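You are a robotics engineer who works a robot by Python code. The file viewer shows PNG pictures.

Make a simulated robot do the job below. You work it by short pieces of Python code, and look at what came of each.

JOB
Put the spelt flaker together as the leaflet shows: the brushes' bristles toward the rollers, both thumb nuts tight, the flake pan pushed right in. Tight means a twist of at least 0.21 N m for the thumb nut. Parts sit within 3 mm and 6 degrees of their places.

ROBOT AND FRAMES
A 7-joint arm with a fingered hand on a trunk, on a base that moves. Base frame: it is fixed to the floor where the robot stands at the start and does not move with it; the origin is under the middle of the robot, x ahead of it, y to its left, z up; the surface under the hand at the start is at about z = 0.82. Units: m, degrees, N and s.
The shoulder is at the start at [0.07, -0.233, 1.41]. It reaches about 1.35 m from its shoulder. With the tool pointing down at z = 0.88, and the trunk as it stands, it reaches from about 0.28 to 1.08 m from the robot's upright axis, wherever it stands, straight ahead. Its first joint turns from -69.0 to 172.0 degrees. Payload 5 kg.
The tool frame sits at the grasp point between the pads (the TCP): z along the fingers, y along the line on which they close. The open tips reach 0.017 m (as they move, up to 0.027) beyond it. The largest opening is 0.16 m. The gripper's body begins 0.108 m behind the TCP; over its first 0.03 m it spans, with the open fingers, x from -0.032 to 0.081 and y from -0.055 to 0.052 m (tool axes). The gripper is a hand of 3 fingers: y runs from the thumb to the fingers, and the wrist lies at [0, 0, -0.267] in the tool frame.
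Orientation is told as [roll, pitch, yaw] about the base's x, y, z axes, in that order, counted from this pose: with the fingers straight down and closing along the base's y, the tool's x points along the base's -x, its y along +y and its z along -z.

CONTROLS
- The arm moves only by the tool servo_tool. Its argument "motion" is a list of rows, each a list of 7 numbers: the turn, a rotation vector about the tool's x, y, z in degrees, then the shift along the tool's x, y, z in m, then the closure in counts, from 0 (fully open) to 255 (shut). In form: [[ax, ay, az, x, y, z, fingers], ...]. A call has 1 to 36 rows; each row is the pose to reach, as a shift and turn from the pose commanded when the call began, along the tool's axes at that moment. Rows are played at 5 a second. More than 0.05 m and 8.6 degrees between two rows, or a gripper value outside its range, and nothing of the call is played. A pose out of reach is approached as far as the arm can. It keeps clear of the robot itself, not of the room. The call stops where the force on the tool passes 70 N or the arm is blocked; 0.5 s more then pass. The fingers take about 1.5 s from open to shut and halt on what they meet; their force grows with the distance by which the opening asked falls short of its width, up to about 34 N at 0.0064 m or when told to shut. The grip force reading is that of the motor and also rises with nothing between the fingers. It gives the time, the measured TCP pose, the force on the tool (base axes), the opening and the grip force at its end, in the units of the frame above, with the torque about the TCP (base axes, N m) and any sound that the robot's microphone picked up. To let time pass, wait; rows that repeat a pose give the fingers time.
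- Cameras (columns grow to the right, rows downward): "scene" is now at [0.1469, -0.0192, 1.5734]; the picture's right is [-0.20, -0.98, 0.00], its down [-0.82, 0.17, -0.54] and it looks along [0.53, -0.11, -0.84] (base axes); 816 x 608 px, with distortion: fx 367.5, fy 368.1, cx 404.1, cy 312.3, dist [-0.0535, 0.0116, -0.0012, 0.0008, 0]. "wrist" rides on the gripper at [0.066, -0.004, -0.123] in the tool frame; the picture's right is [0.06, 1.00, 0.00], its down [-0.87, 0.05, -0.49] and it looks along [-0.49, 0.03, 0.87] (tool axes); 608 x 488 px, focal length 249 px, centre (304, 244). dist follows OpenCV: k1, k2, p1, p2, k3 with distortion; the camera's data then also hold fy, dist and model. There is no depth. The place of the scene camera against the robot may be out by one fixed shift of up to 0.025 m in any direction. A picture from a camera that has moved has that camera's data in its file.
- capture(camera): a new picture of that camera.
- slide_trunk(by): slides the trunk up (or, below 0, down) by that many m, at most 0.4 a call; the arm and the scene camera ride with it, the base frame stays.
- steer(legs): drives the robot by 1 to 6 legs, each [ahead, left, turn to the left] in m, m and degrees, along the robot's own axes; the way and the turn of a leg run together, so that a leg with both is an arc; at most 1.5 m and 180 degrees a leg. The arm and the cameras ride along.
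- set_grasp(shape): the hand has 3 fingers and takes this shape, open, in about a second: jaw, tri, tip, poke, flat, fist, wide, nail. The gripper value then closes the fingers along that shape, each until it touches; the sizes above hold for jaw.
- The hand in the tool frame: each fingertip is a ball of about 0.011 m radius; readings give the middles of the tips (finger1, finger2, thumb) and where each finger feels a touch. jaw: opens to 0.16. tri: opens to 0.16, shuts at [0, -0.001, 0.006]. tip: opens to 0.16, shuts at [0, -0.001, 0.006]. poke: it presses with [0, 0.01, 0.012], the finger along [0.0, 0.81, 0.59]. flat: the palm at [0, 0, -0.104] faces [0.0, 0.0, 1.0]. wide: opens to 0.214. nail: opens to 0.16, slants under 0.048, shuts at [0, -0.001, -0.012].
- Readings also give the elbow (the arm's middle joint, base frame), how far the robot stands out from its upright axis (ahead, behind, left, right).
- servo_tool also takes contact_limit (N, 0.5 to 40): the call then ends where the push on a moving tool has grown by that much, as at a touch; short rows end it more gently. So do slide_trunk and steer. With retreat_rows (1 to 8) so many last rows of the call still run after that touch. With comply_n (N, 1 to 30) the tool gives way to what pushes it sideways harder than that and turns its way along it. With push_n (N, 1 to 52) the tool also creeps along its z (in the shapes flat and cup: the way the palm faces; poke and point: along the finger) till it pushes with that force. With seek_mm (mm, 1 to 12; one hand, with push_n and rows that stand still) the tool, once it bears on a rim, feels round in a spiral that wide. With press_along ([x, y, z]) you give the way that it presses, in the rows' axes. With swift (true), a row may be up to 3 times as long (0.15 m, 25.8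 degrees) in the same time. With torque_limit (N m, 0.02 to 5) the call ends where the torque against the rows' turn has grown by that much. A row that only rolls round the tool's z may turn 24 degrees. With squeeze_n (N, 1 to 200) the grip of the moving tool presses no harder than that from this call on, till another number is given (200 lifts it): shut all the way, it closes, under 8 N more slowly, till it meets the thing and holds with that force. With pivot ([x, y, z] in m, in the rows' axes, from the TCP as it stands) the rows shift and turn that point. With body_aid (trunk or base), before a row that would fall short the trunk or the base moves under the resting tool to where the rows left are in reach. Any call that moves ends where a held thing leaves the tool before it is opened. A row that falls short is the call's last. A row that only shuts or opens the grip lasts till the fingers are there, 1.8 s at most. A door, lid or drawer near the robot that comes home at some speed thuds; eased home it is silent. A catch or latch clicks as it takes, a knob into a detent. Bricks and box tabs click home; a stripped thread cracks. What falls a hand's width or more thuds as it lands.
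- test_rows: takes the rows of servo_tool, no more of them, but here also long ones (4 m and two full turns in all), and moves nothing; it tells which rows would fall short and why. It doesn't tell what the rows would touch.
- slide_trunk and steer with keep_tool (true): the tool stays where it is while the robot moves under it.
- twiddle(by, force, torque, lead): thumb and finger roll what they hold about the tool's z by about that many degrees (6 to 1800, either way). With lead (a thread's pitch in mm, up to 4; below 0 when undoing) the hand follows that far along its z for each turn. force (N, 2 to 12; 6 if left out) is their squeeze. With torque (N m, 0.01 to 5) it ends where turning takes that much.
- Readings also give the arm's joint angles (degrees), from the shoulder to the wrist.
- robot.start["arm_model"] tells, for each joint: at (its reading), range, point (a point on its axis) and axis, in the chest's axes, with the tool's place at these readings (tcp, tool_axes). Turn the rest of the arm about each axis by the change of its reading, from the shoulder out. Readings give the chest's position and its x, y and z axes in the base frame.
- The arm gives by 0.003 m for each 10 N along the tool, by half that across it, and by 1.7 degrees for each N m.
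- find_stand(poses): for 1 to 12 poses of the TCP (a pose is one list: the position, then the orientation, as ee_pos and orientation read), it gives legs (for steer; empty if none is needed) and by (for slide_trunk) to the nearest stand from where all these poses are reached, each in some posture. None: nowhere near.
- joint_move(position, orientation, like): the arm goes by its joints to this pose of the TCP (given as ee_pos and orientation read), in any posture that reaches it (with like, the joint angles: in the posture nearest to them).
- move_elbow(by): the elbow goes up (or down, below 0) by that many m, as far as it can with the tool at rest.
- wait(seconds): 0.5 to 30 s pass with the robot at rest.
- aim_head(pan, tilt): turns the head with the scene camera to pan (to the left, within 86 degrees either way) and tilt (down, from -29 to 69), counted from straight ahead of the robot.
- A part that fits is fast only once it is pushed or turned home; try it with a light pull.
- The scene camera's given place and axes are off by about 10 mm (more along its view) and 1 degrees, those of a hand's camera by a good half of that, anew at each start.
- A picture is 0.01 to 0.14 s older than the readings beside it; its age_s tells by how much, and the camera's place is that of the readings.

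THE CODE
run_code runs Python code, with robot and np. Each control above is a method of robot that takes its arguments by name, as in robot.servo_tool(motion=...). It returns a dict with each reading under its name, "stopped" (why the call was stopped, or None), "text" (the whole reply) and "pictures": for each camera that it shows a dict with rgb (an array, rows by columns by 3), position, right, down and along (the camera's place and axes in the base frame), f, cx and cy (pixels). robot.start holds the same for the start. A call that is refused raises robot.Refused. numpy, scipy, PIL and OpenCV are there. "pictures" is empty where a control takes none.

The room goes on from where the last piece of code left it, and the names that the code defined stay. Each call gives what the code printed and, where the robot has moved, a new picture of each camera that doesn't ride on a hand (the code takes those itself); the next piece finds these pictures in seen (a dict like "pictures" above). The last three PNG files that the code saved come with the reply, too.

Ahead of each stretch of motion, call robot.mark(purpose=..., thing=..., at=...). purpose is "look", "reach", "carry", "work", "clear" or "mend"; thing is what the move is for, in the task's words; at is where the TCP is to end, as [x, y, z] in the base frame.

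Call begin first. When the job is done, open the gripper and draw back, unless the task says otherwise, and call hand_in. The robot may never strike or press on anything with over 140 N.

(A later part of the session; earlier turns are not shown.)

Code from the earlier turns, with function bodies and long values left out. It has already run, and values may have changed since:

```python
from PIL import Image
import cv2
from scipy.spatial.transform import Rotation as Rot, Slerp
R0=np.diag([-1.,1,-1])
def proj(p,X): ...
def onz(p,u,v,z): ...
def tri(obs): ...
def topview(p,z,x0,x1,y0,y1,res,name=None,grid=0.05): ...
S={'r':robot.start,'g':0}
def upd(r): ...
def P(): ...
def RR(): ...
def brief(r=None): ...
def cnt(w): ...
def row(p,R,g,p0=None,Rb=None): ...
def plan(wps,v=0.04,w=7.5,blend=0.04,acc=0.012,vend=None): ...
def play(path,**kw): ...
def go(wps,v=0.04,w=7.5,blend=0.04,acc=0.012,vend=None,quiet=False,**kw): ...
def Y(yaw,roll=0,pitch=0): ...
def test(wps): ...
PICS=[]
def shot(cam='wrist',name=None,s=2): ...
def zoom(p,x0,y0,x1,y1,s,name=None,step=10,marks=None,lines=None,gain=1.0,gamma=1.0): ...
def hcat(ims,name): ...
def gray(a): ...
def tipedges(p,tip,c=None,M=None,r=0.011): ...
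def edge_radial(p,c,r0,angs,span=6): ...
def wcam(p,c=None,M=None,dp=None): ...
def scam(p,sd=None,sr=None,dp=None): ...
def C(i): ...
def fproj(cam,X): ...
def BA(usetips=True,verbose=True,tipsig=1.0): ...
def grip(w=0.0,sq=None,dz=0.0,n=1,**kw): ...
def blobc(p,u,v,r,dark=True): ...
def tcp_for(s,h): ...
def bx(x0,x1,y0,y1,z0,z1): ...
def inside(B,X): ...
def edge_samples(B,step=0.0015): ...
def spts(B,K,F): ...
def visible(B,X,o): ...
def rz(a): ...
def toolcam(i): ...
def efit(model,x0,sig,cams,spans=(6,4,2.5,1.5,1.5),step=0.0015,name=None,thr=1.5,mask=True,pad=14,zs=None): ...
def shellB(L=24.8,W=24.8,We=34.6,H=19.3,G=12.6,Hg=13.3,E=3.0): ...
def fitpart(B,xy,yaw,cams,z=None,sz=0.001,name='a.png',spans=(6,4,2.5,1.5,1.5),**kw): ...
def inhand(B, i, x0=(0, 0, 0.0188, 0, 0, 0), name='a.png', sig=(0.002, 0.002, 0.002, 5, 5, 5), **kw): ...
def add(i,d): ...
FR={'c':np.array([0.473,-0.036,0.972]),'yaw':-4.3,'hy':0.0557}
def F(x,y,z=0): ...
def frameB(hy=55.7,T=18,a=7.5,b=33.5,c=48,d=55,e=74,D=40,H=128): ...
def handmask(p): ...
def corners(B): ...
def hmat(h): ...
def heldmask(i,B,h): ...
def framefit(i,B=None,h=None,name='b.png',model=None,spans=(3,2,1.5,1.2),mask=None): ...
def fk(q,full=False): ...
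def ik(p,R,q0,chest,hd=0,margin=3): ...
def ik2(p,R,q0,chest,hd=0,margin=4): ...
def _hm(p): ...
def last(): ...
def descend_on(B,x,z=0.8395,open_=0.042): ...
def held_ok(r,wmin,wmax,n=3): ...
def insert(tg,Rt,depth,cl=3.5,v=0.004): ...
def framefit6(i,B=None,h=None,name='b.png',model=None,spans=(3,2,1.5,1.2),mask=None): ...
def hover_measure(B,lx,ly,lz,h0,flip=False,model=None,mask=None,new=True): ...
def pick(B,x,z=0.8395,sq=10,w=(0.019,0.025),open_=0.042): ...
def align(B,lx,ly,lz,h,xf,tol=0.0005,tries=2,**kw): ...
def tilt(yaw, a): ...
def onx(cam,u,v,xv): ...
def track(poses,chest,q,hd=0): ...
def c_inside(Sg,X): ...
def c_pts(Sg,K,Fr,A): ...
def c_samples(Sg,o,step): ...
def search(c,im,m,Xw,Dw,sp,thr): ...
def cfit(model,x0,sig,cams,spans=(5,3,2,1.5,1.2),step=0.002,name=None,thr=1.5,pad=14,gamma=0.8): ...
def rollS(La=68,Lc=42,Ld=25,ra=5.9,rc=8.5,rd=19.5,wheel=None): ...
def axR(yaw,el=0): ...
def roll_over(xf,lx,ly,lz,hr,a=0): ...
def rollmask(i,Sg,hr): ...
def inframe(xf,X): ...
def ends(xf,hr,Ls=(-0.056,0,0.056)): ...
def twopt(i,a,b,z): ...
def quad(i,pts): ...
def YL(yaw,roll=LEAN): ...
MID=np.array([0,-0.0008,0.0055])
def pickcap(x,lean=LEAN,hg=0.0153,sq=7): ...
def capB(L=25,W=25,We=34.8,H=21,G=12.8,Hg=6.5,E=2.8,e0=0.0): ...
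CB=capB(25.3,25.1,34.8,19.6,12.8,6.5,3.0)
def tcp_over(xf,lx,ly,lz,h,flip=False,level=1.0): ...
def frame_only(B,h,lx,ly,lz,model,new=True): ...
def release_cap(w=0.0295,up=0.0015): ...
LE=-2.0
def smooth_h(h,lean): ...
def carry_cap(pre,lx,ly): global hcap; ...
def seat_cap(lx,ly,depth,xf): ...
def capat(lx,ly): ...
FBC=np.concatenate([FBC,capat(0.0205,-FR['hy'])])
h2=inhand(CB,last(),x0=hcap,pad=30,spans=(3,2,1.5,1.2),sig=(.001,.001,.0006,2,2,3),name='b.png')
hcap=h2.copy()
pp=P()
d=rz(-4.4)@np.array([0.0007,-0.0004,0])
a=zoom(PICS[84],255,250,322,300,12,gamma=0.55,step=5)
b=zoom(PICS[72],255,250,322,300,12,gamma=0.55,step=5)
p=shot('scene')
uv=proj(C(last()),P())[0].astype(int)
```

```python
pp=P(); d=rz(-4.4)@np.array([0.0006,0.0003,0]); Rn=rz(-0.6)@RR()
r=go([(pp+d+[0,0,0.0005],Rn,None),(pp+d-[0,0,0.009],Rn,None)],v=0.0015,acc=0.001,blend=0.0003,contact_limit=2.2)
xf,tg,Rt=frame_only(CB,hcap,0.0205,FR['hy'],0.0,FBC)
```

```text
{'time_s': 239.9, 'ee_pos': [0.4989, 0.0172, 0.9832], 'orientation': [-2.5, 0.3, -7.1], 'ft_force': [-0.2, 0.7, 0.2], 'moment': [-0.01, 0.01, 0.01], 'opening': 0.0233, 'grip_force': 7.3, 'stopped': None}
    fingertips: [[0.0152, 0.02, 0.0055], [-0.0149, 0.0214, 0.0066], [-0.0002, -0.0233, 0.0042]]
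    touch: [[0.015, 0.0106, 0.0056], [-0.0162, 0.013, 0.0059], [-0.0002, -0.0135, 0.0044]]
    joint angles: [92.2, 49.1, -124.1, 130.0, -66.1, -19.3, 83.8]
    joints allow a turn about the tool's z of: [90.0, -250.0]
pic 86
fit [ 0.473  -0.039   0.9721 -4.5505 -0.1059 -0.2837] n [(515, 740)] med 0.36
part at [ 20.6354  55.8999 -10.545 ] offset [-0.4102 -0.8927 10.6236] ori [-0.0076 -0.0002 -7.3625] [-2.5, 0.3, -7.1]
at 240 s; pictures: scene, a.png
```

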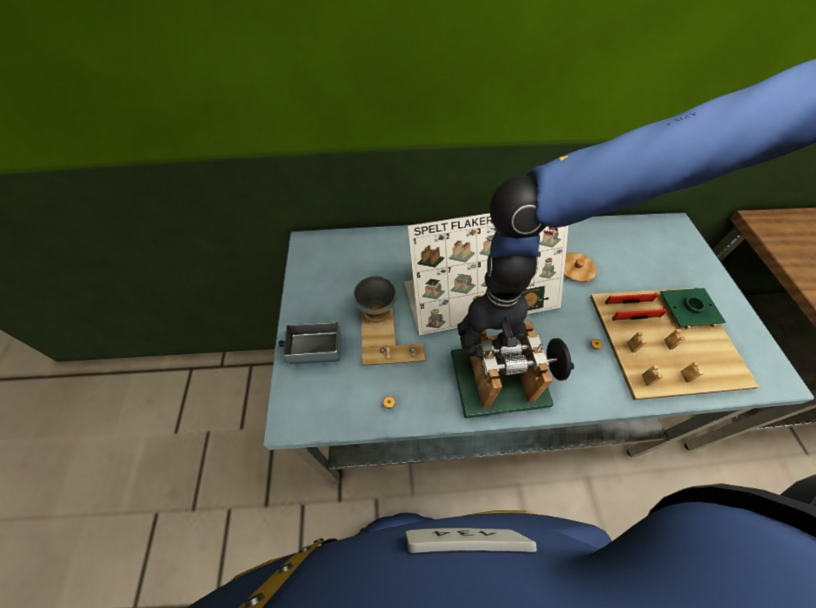

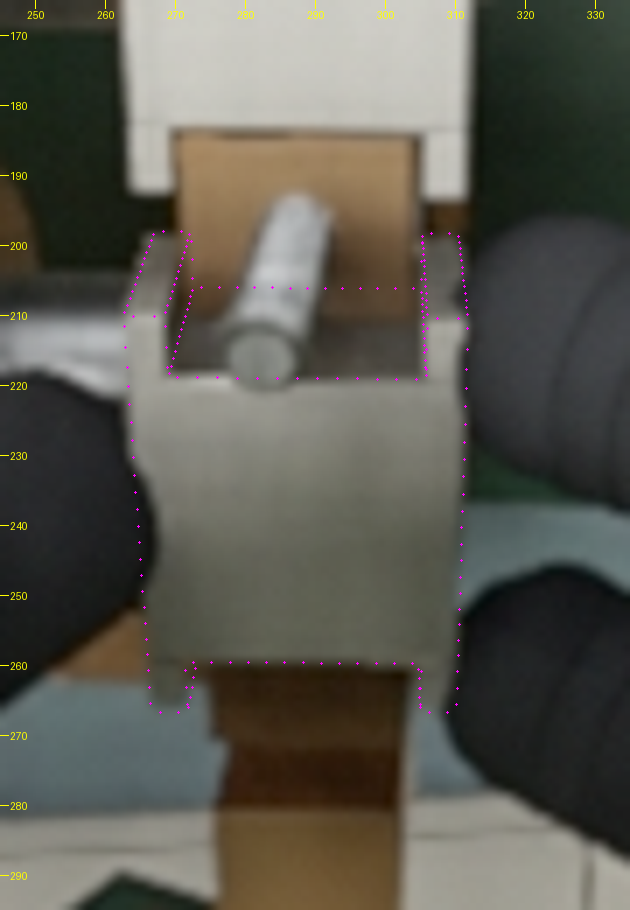

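```python
robot.mark(purpose="clear",thing="bearing cap",at=[0.499,0.017,1.06])
release_cap()
FBC=np.concatenate([FBC,capat(0.0205,FR['hy'])])
ims=[Image.fromarray(PICS[i]['rgb']) for i in (35,43,51)]
hcat(ims,'b.png')
```

```text
{'time_s': 240.9, 'ee_pos': [0.4993, 0.0178, 0.9837], 'orientation': [-2.5, 0.3, -7.1], 'ft_force': [-0.2, 0.3, -0.4], 'moment': [0.0, 0.0, 0.01], 'opening': 0.0279, 'grip_force': 0.1, 'stopped': None}
    mean force: [0.22, 0.17, 0.24]
    fingertips: [[0.0148, 0.0237, 0.0067], [-0.0149, 0.025, 0.0059], [-0.0001, -0.0244, 0.0044]]
    joint angles: [92.4, 49.2, -124.0, 130.1, -66.2, -19.1, 83.8]
    joints allow a turn about the tool's z of: [90.0, -250.0]
pic 87
at 241 s; pictures: scene, a.png, b.png
```

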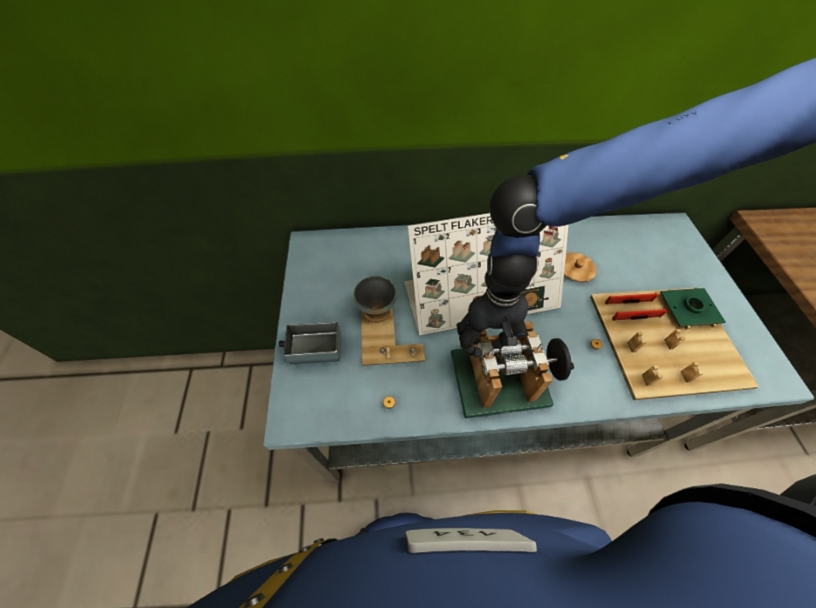

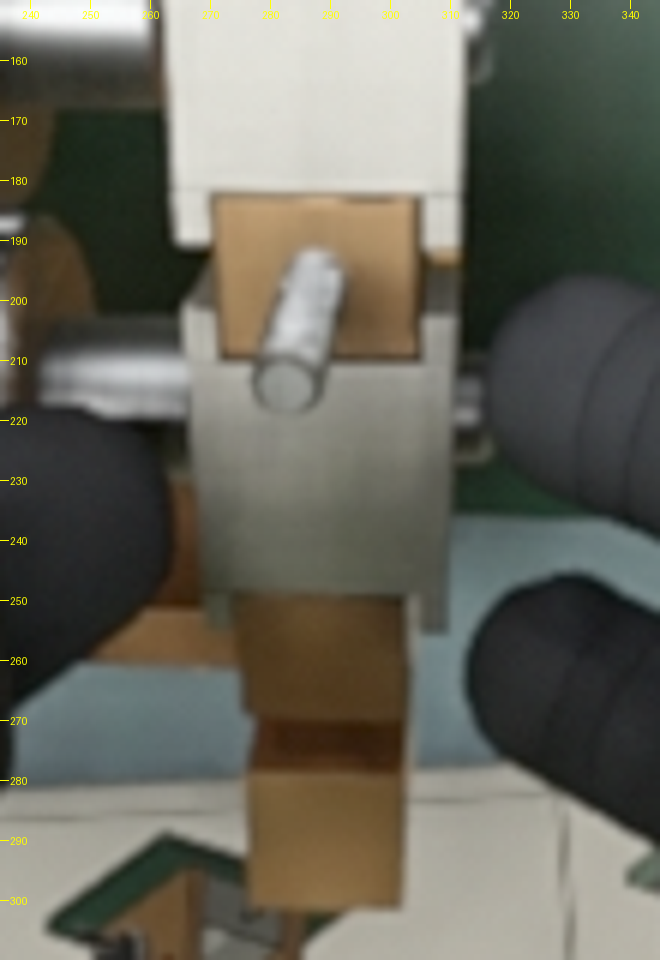

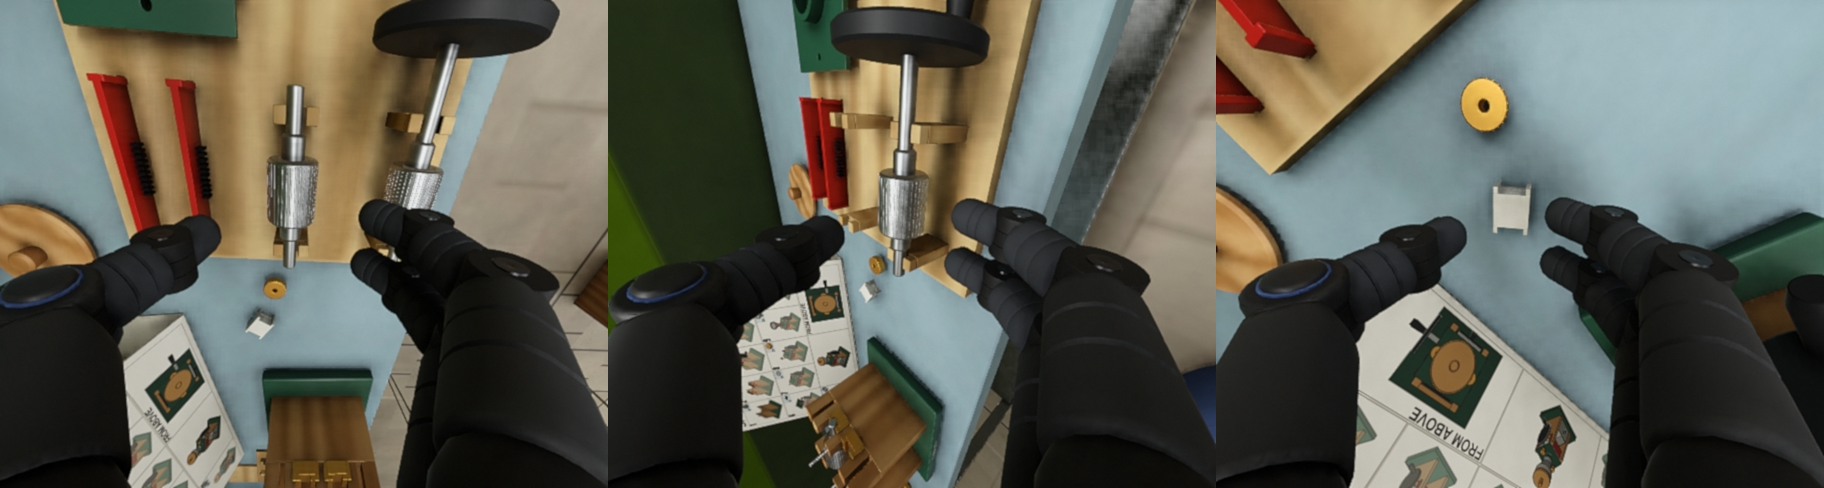

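```python
a=zoom(PICS[35],75,60,225,240,5,gamma=0.8); b=zoom(PICS[43],180,85,255,220,6.6,gamma=0.8); c=zoom(PICS[51],0,0,120,130,5,gamma=0.8); hcat([a,b,c],'a.png')
for i,p in enumerate(PICS):
    print(i,p['cam'][0],p['tp'].round(2),end=' | ')
```

```text
0 w [0.52 0.3  1.18] | 1 s [0.52 0.3  1.18] | 2 w [0.52 0.33 1.05] | 3 w [0.52 0.36 0.91] | 4 w [0.51 0.37 0.85] | 5 w [0.52 0.37 0.84] | 6 w [0.52 0.37 0.84] | 7 w [0.49 0.2  1.06] | 8 s [0.49 0.2  1.06] | 9 w [0.41 0.3  0.88] | 10 w [0.44 0.29 0.86] | 11 w [0.42 0.3  0.84] | 12 w [0.42 0.3  0.84] | 13 w [0.44 0.29 0.89] | 14 w [0.5  0.02 1.03] | 15 w [0.5  0.02 0.99] | 16 w [0.5  0.02 1.07] | 17 w [0.5  0.32 1.07] | 18 s [0.5  0.32 1.07] | 19 w [0.87 0.3  0.88] | 20 w [0.87 0.3  0.84] | 21 w [ 0.49 -0.09  0.99] | 22 w [ 0.49 -0.09  0.99] | 23 w [ 0.49 -0.09  0.99] | 24 w [ 0.37 -0.28  0.89] | 25 w [ 0.37 -0.29  0.84] | 26 w [ 0.45 -0.09  0.99] | 27 w [ 0.93 -0.    0.9 ] | 28 w [ 0.93 -0.    0.84] | 29 w [0.93 0.   0.84] | 30 w [0.46 0.02 1.  ] | 31 w [0.46 0.02 0.99] | 32 w [0.46 0.02 0.99] | 33 w [0.46 0.02 0.99] | 34 w [ 0.47 -0.06  1.07] | 35 w [ 0.48 -0.46  0.96] | 36 w [ 0.48 -0.47  0.89] | 37 w [ 0.47 -0.47  0.92] | 38 w [ 0.49 -0.04  0.99] | 39 w [ 0.49 -0.04  0.97] | 40 w [ 0.49 -0.04  0.95] | 41 w [ 0.49 -0.04  0.95] | 42 w [ 0.49 -0.04  1.06] | 43 w [ 0.32 -0.45  0.94] | 44 w [ 0.38 -0.46  0.89] | 45 w [ 0.38 -0.46  0.9 ] | 46 w [ 0.38 -0.46  0.9 ] | 47 w [ 0.45 -0.04  0.99] | 48 w [ 0.45 -0.04  0.97] | 49 w [ 0.45 -0.04  0.96] | 50 w [ 0.42 -0.03  0.99] | 51 w [ 0.54 -0.26  0.89] | 52 w [ 0.54 -0.27  0.84] | 53 w [ 0.54 -0.26  0.84] | 54 w [ 0.54 -0.27  0.84] | 55 w [ 0.54 -0.27  0.85] | 56 w [ 0.45 -0.09  1.  ] | 57 w [ 0.45 -0.09  0.99] | 58 w [ 0.45 -0.09  0.98] | 59 w [ 0.45 -0.09  0.98] | 60 w [0.48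 0.46 0.88] | 61 w [0.48 0.47 0.84] | 62 w [0.48 0.47 0.84] | 63 w [0.45 0.02 1.  ] | 64 w [0.46 0.02 0.99] | 65 w [0.46 0.02 0.98] | 66 w [0.46 0.02 0.98] | 67 w [0.79 0.34 1.03] | 68 w [0.8  0.37 0.88] | 69 w [0.8  0.37 0.84] | 70 w [0.8  0.37 0.84] | 71 w [ 0.49 -0.1   1.  ] | 72 w [ 0.49 -0.1   0.99] | 73 w [ 0.49 -0.09  0.98] | 74 w [ 0.49 -0.1   0.98] | 75 w [1.02 0.13 0.89] | 76 w [1.02 0.13 0.84] | 77 w [1.01 0.13 0.84] | 78 w [1.01 0.13 0.84] | 79 w [0.5  0.01 1.  ] | 80 w [0.5  0.02 1.  ] | 81 w [0.5  0.02 1.  ] | 82 w [0.5  0.02 0.99] | 83 w [0.5  0.02 0.99] | 84 w [0.5  0.02 0.99] | 85 s [0.5  0.02 0.99] | 86 w [0.5  0.02 0.98] | 87 w [0.5  0.02 0.98] |
at 241 s; pictures: a.png
```

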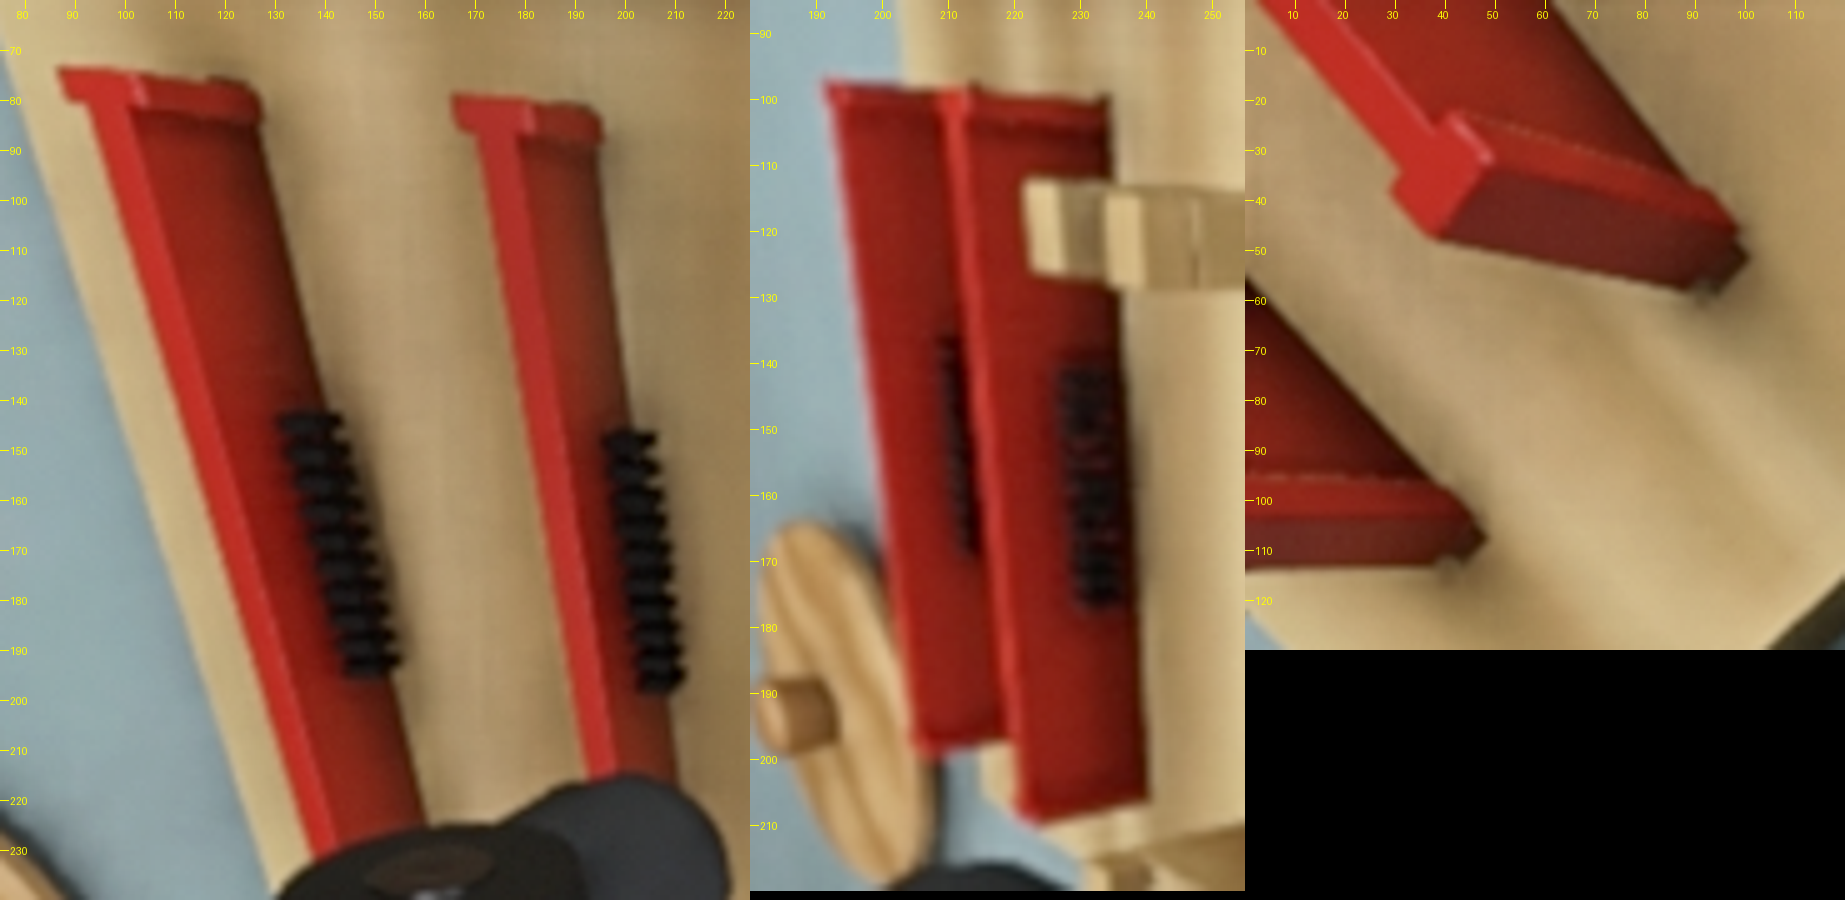

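```python
c35,c43,c51=C(35),C(43),C(51)
print(tri([(c35,168,79),(c43,209.5,99)]), tri([(c35,89,74),(c43,191.5,97.5)]))
print(onz(c51,38,47,0.866),onz(c51,49,31,0.866),onz(c51,100,51,0.829))
ims=[]
for i in (34,42,50,16,14,21):
    ims.append(Image.fromarray(PICS[i]['rgb']))
o=Image.new('RGB',(608*3,488*2))
for k,im in enumerate(ims): o.paste(im,(608*(k%3),488*(k//3)))
o.save('a.png')
zoom(PICS[8],400,190,580,340,7,'b.png',step=0)
```

```text
(array([ 0.561 , -0.5497,  0.8625]), [array([0.6, 2.8]), array([-0.3, -1.6])]) (array([ 0.6167, -0.5564,  0.8622]), [array([1. , 2.7]), array([-0.3, -1.4])])
[ 0.5791 -0.4081  0.866 ] [ 0.5688 -0.4074  0.866 ] [ 0.575  -0.4104  0.829 ]
at 241 s; pictures: a.png, b.png
```

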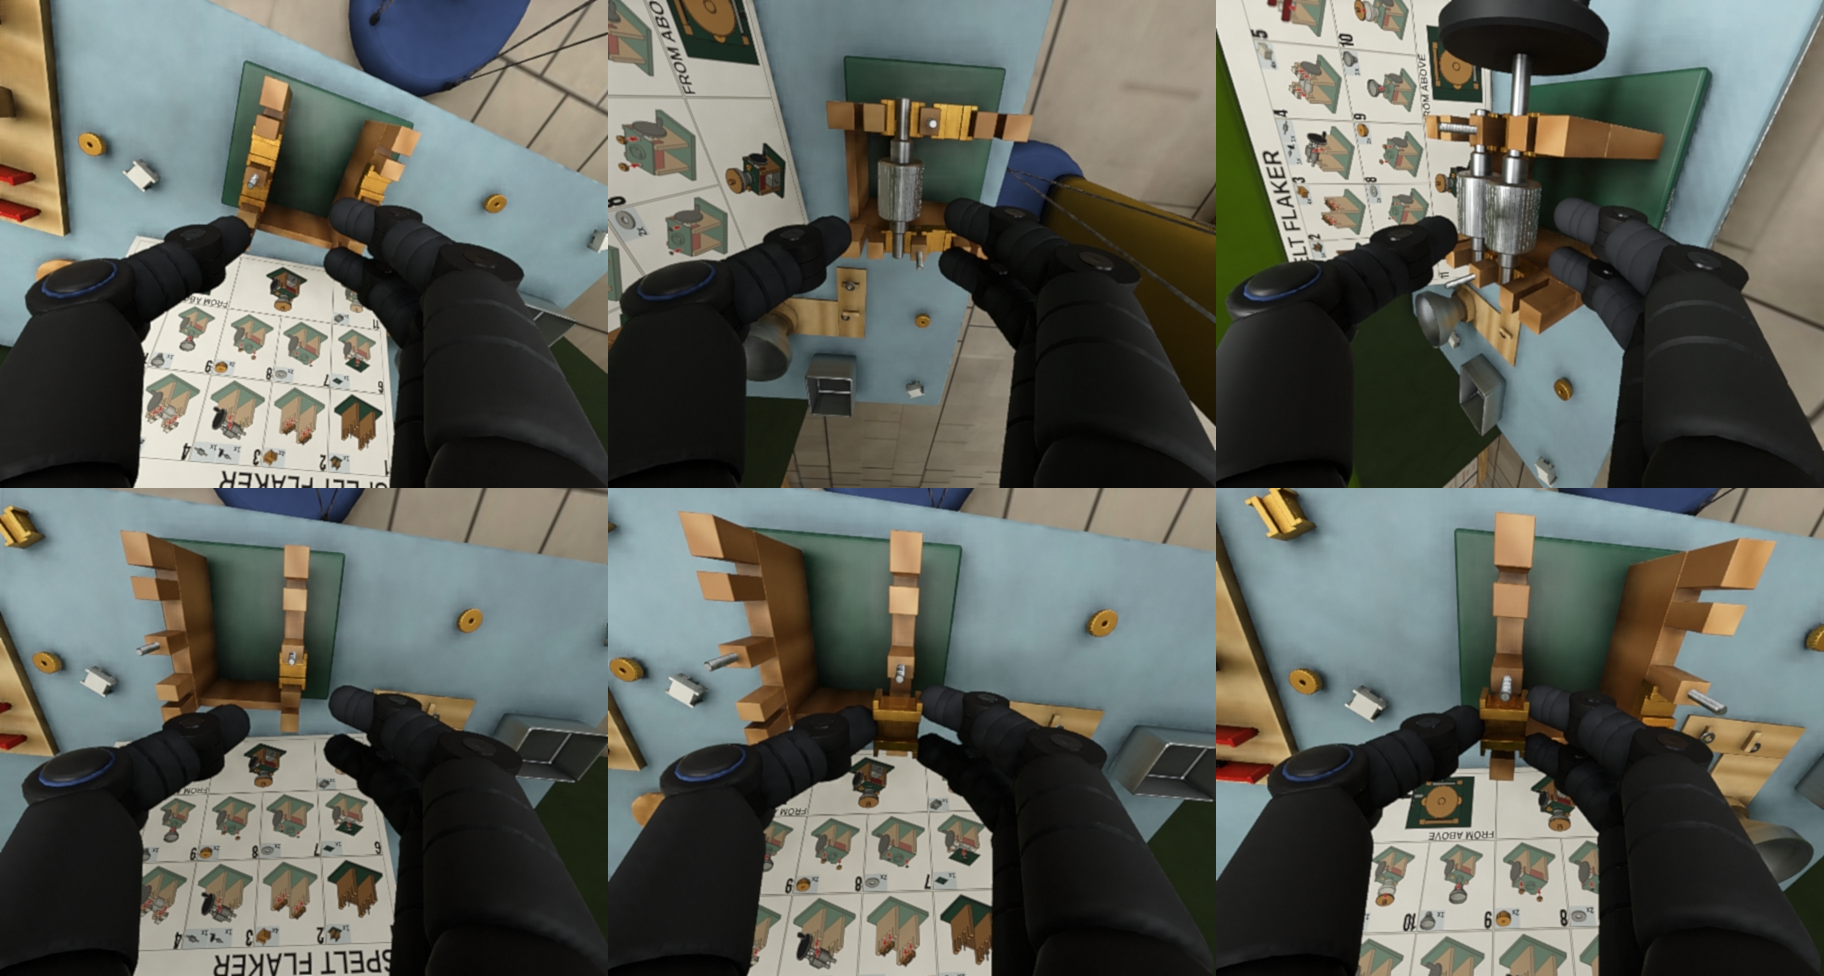

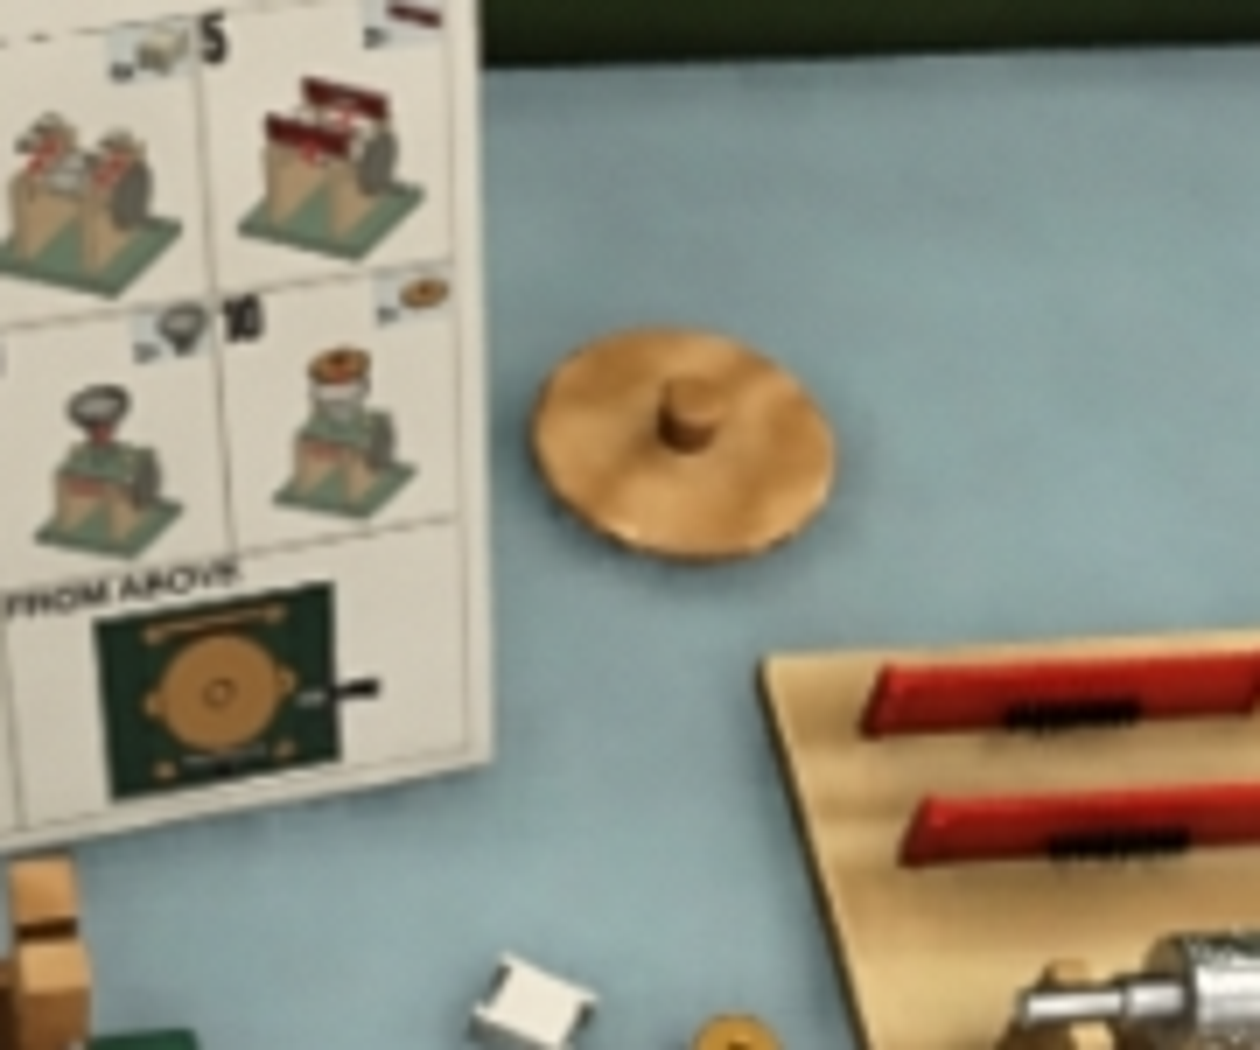

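```python
def brushB(t=6,H=36,L=65.8,fw=11.5,ft=5,br=False):
    B=[bx(-t/2,t/2,-L,L,0,H),bx(-fw/2,fw/2,L,L+ft,0,H),bx(-fw/2,fw/2,-L-ft,-L,0,H)]
    if br: B.append(bx(-t/2-7,-t/2,-23,23,4,14))
    return np.array(B)
def two(x):
    B=brushB(*x[4:9]); return np.concatenate([B,B+np.array([x[9],x[10],0])]),x[:3],rz(x[3])
cams=[C(i) for i in (35,43,51)]
for c in cams:
    a=c['rgb'].astype(int); red=(a[...,0]>1.6*a[...,1]+10); c['mask']=cv2.dilate(red.astype(np.uint8),np.ones((9,9),np.uint8))==0
xb=efit(two,[0.567,-0.479,0.829,-6,6,36,66,11.5,5,0.055,0],[.004,.004,.003,2,1,3,2,2,2,.004,.003],cams,spans=(8,6,4,2.5,1.5),name='a.png',step=0.002)
```

```text
fit [ 0.5661 -0.4798  0.8325 -7.3398  5.7914 30.8389 67.2253 11.3433  4.4668
  0.0555  0.0001] n [(446, 468), (394, 581), (125, 160)] med 0.2
at 241 s; pictures: a.png
```

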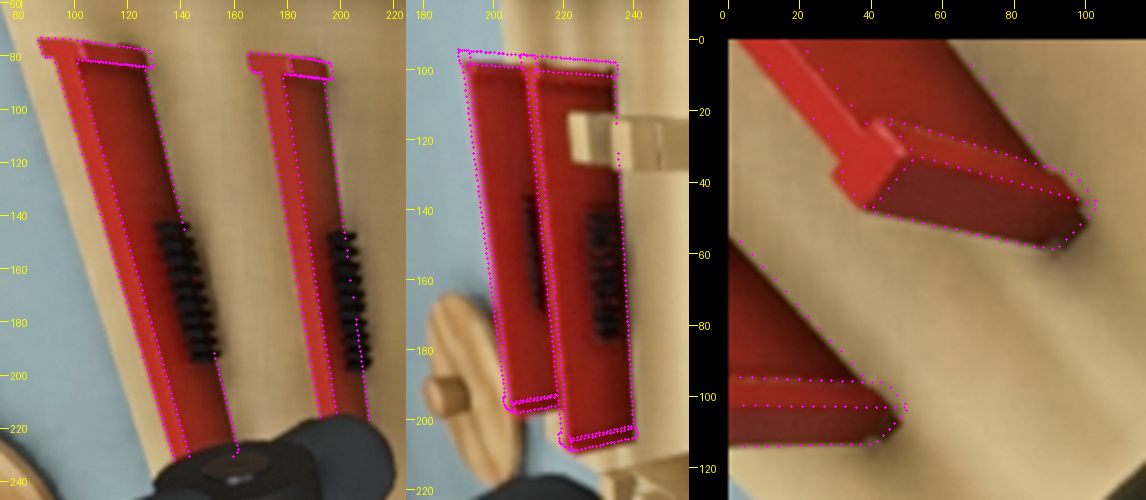

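```python
BR=brushB(5.9,31,66.2,11.3,4.5)
bA=xb[:2]+(rz(xb[3])@[xb[9],xb[10],0])[:2]; print(bA, MID)
p=P(); Rg=YL(-97.3,LE)
wps=[([p[0],p[1],1.06],RR(),None),([0.53,-0.2,1.06],YL(-50,LE),cnt(0.026)),([bA[0],bA[1],0.99],Rg,None),([bA[0],bA[1],0.905],Rg,None)]
t=robot.test_rows(motion=[row(w[0],w[1],200) for w in wps]+[row([bA[0],bA[1],0.86],Rg,200),row([bA[0],bA[1],0.95],Rg,200),row([0.5,-0.3,1.06],YL(-5,LE),200),row([0.42,-0.035,1.06],YL(85.6,LE),200),row([0.42,-0.035,0.975],YL(85.6,LE),200)]); print(t['text'])
if t['text'].startswith('every'):
    robot.mark(purpose="reach",thing="brush",at=[float(bA[0]),float(bA[1]),0.862])
    go(wps,v=0.04,acc=0.008,blend=0.05)
    shot('wrist','w.png')
```

```text
[ 0.6211 -0.4867] [ 0.     -0.0008  0.0055]
every row is in reach
fingertips at the last pose, as now bent (base frame): [[0.395, -0.048, 0.966], [0.396, -0.018, 0.968], [0.445, -0.037, 0.971]]
{'time_s': 245.8, 'ee_pos': [0.6217, -0.4857, 0.9035], 'orientation': [-1.9, 0.4, -97.4], 'ft_force': [1.0, -0.7, 0.2], 'moment': [0.04, 0.06, -0.02], 'opening': 0.0261, 'grip_force': 0.1, 'stopped': None}
    fingertips: [[0.0149, 0.0225, 0.0064], [-0.0143, 0.0234, 0.0064], [-0.0005, -0.0245, 0.0044]]
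    joint angles: [86.0, 71.8, -121.0, 77.8, -57.2, 6.2, 105.2]
    joints allow a turn about the tool's z of: [70.0, -280.0]
pic 88
at 246 s; pictures: scene, w.png
```

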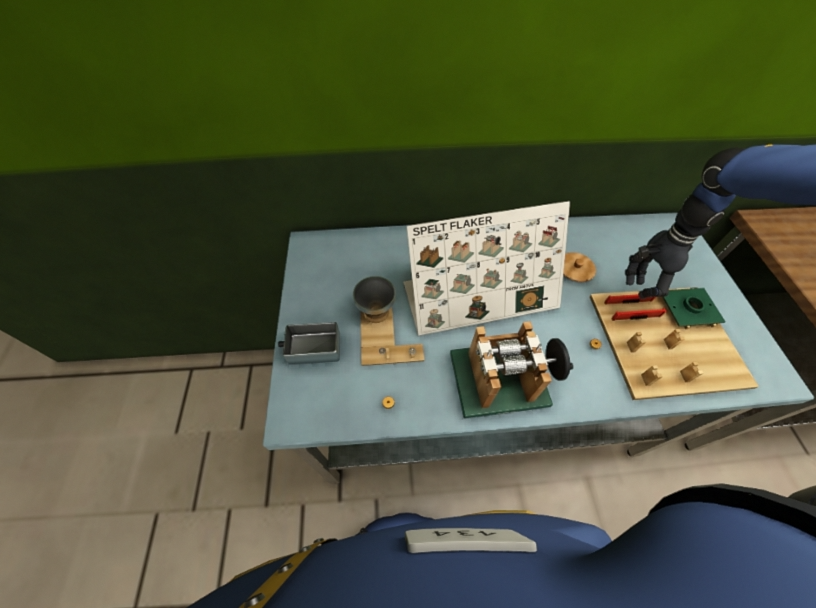

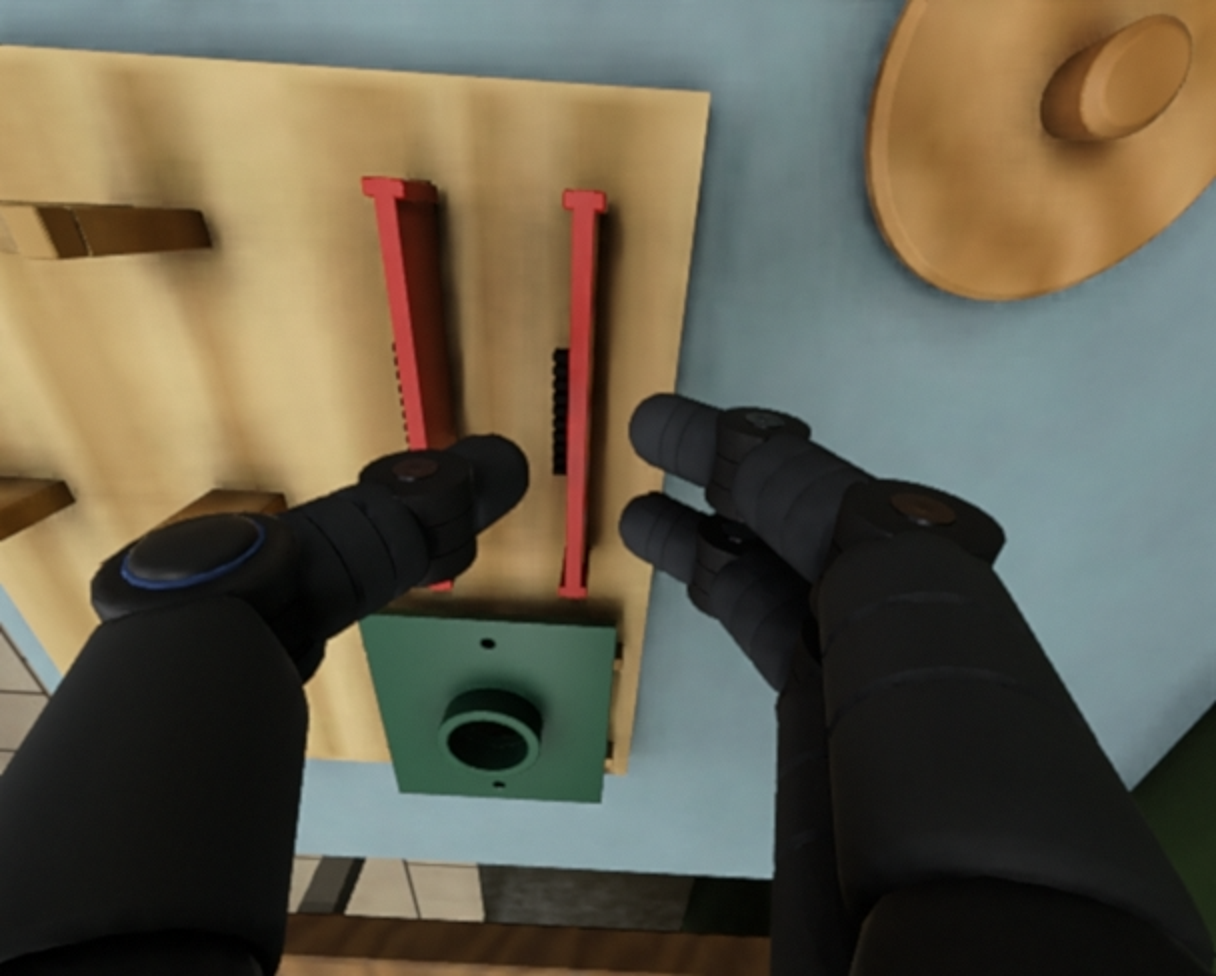

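```python
def redmask(c,k=9):
    a=c['rgb'].astype(int); red=(a[...,0]>1.6*a[...,1]+10); c['mask']=cv2.dilate(red.astype(np.uint8),np.ones((k,k),np.uint8))==0; return c
cams=[redmask(C(i)) for i in (88,35,51)]
xb=efit(two,[*xb[:4],5.9,31,66.2,11.3,4.5,0.0555,0],[.004,.004,.003,2,1,3,2,2,2,.004,.003],cams,spans=(4,2.5,1.5,1.2),name='a.png',step=0.002)
xb1=efit(two,xb,[.004,.004,.003,2,1,0,0,2,2,.004,.003],cams[:1],spans=(2.5,1.5,1.2),name='b.png',step=0.002)
zoom(PICS[88],170,80,320,130,10,'c.png',gamma=0.8)
```

```text
fit [ 0.5649 -0.4798  0.8355 -7.4259  5.7103 30.4664 67.0656  8.635   4.5475
  0.0548  0.0006] n [(229, 494), (407, 444), (97, 139)] med 0.19
fit [ 0.563  -0.4803  0.8332 -7.0589  5.9753 30.4664 67.0656 10.7177  5.2334
  0.0554  0.0001] n [(372, 484)] med 0.23
at 246 s; pictures: a.png, b.png, c.png
```

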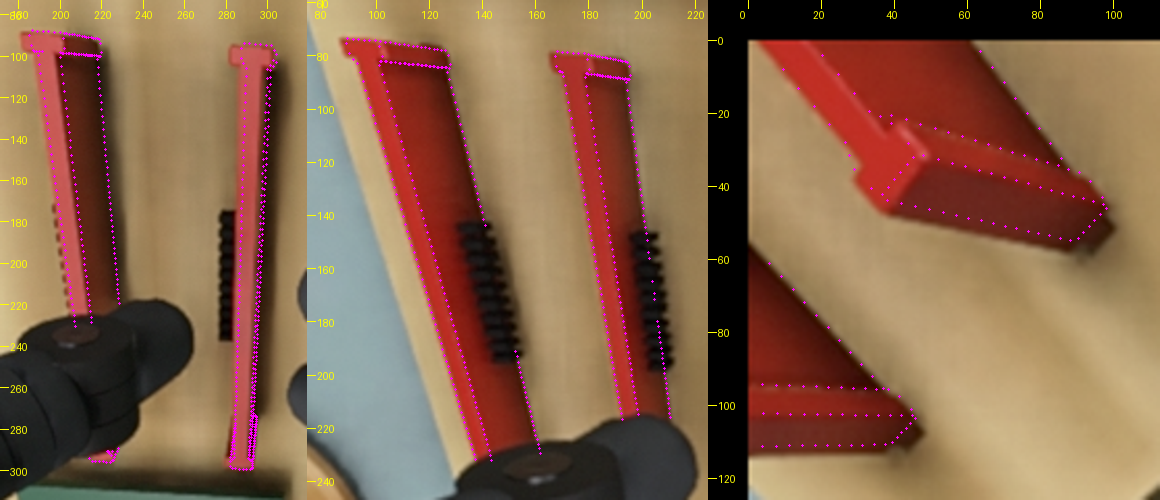

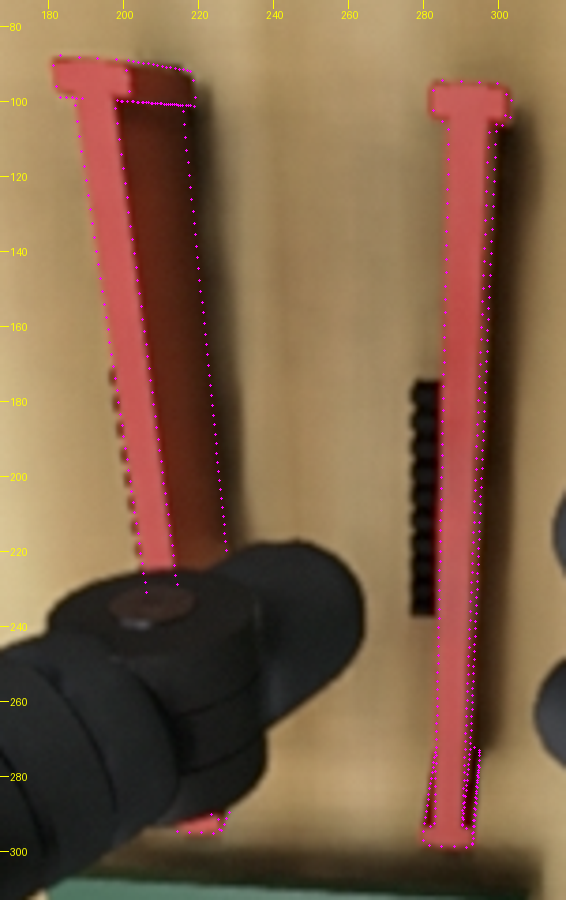

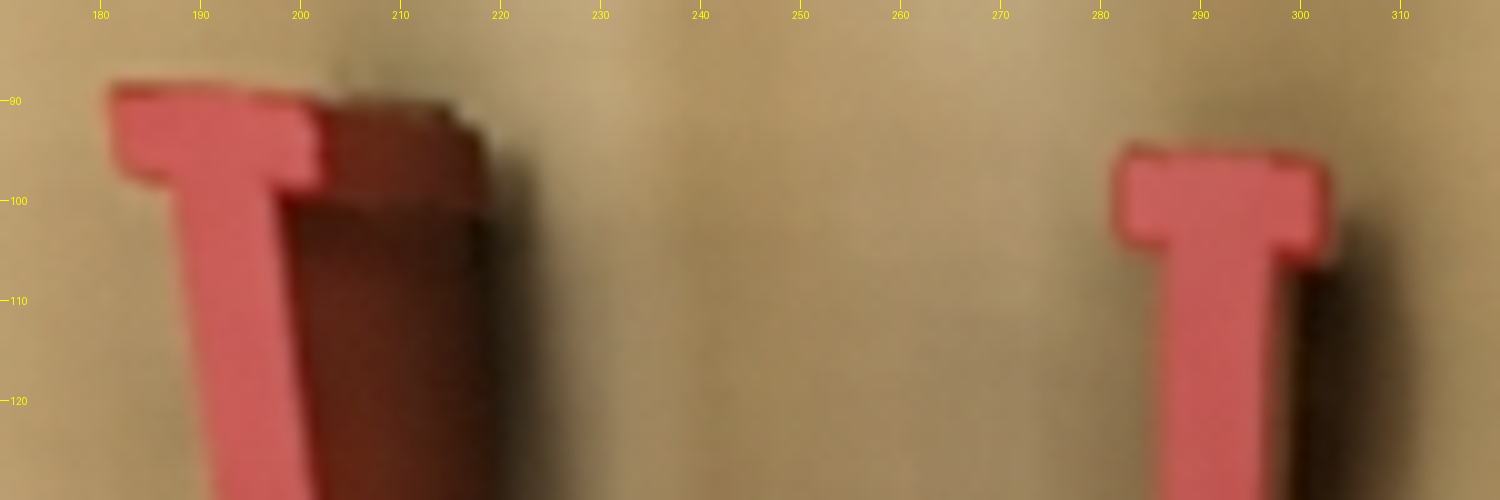

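```python
def brushM(H=33,L=66.3,t=6,fw=11.6,ft=5,z0=2.5):
    return np.array([bx(-t/2,t/2,-L-ft,L+ft,0,H),bx(-fw/2,fw/2,L,L+ft,z0,H),bx(-fw/2,fw/2,-L-ft,-L,z0,H)])
BR=brushM()
def fitbrush(i,x,name='a.png',spans=(4,2.5,1.5,1.2)):
    return efit(lambda x:(BR,x[:3],rz(x[3])),x,[.004,.004,.0015,2],[redmask(C(i),11)],spans=spans,name=name,step=0.002)
x=fitbrush(88,[0.618,-0.487,0.8305,-7.1])
def brush_tgt(x,dy,depth=0.0075):
    Rg=YL(x[3]+dy,LE); return np.array([x[0],x[1],x[2]+0.033-depth])-Rg@MID,Rg
tg,Rg=brush_tgt(x,-90); print(tg)
go([(tg+[0,0,0.018],Rg,cnt(0.02)),(tg,Rg,None)],v=0.012,acc=0.005,vend=0.003,blend=0.012)
shot('wrist'); x=fitbrush(last(),x,'b.png'); tg,Rg=brush_tgt(x,-90); print('remaining',RR().T@(tg-P())*1000, x[3]-90-S['r']['orientation'][2])
```

```text
fit [ 0.618  -0.4864  0.8329 -7.0685] n [(228, 288)] med 0.29
[ 0.619  -0.4865  0.8639]
{'time_s': 247.5, 'ee_pos': [0.6185, -0.4868, 0.8643], 'orientation': [-2.1, 0.0, -96.9], 'ft_force': [-0.8, -0.3, -0.2], 'moment': [0.0, -0.02, 0.0], 'opening': 0.0209, 'grip_force': 0.1, 'stopped': None}
    fingertips: [[0.0159, 0.0198, 0.0065], [-0.0152, 0.0214, 0.0068], [0.0004, -0.0218, 0.0052]]
    joint angles: [84.0, 69.7, -123.9, 75.7, -52.9, 7.2, 105.6]
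    joints allow a turn about the tool's z of: [70.0, -280.0]
pic 89
fit [ 0.6178 -0.4858  0.8338 -7.2084] n [(228, 289)] med 0.29
remaining [ 0.8675  0.1309 -0.4257] -0.3084173380338058
at 247 s; pictures: scene, a.png, b.png
```

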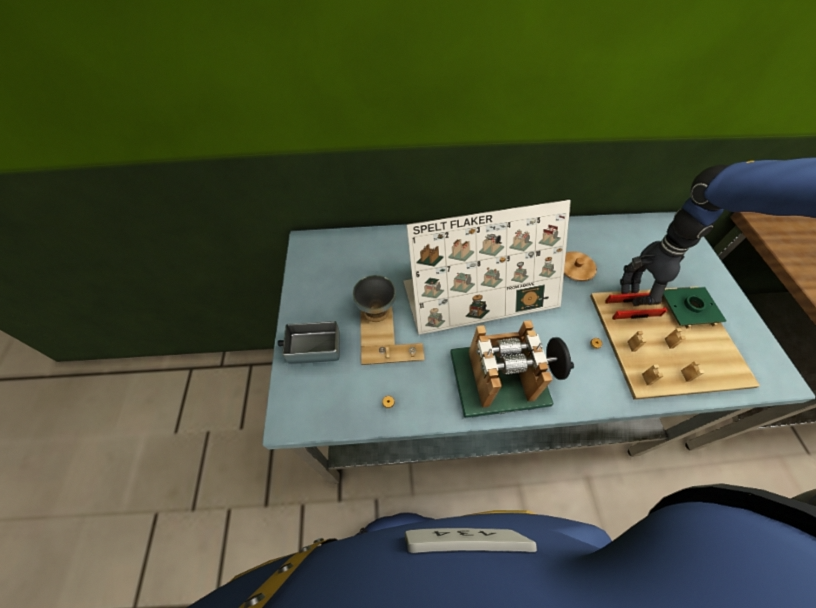

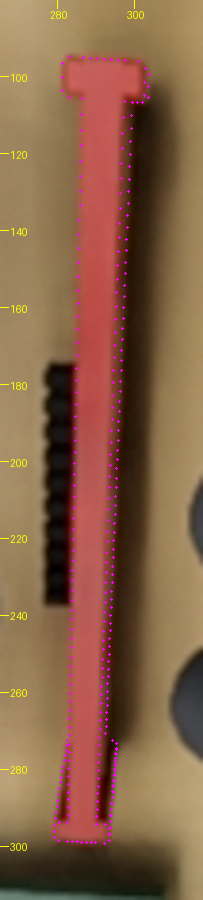

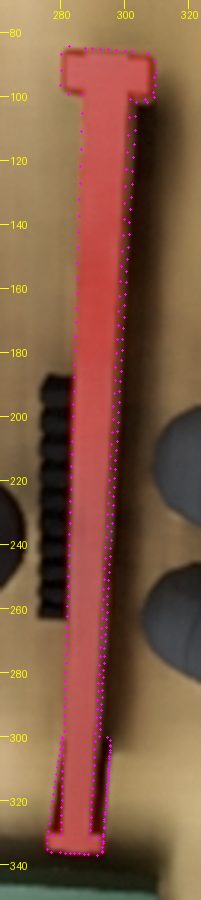

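```python
xA=x.copy()
def tool_pose(x): return np.r_[RR().T@(x[:3]-P()),Rot.from_matrix(RR().T@rz(x[3])@R0.T).as_rotvec(degrees=True)]
h0=tool_pose(np.r_[x[:3],x[3]-90+0]); print(h0)
r=grip(0,10,n=2); print(held_ok(r,0.001,0.008))
# brush model turned so that its long axis lies along the model's x
BRX=BR[:,:,[1,0,2]].copy()
def inhand_brush(i,x0,name='a.png',sig=(.002,.001,.002,2,2,2),spans=(4,2.5,1.5,1.2)):
    c=redmask(toolcam(i),11)
    return efit(lambda x:(BRX,x[:3],Rot.from_rotvec(x[3:],degrees=True).as_matrix()@R0),x0,sig,[c],name=name,spans=spans,step=0.002)
shot('wrist','w.png'); hb=inhand_brush(last(),h0)
```

```text
[ 0.0009  0.0003  0.0306 -2.1     0.0057  0.3084]
{'time_s': 248.8, 'ee_pos': [0.6187, -0.4867, 0.8646], 'orientation': [-2.1, 0.0, -96.9], 'ft_force': [0.1, -0.7, 0.4], 'moment': [-0.03, 0.03, 0.02], 'opening': 0.0053, 'grip_force': 5.3, 'stopped': None}
    mean force: [-0.29, -0.02, 0.42]
    fingertips: [[0.0151, 0.0151, 0.0051], [-0.0151, 0.0096, 0.0061], [-0.0003, -0.0173, 0.0054]]
    touch: [-, [-0.0144, 0.0018, 0.0086], [-0.0002, -0.0097, 0.0115]]
    joint angles: [84.0, 69.7, -123.8, 75.7, -52.9, 7.2, 105.6]
    joints allow a turn about the tool's z of: [70.0, -280.0]
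GRIP NOT OK
False
pic 90
fit [ 0.0006  0.0005  0.0306 -0.966   0.2045  0.5064] n [(117, 241)] med 0.28
at 249 s; pictures: scene, w.png, a.png
```

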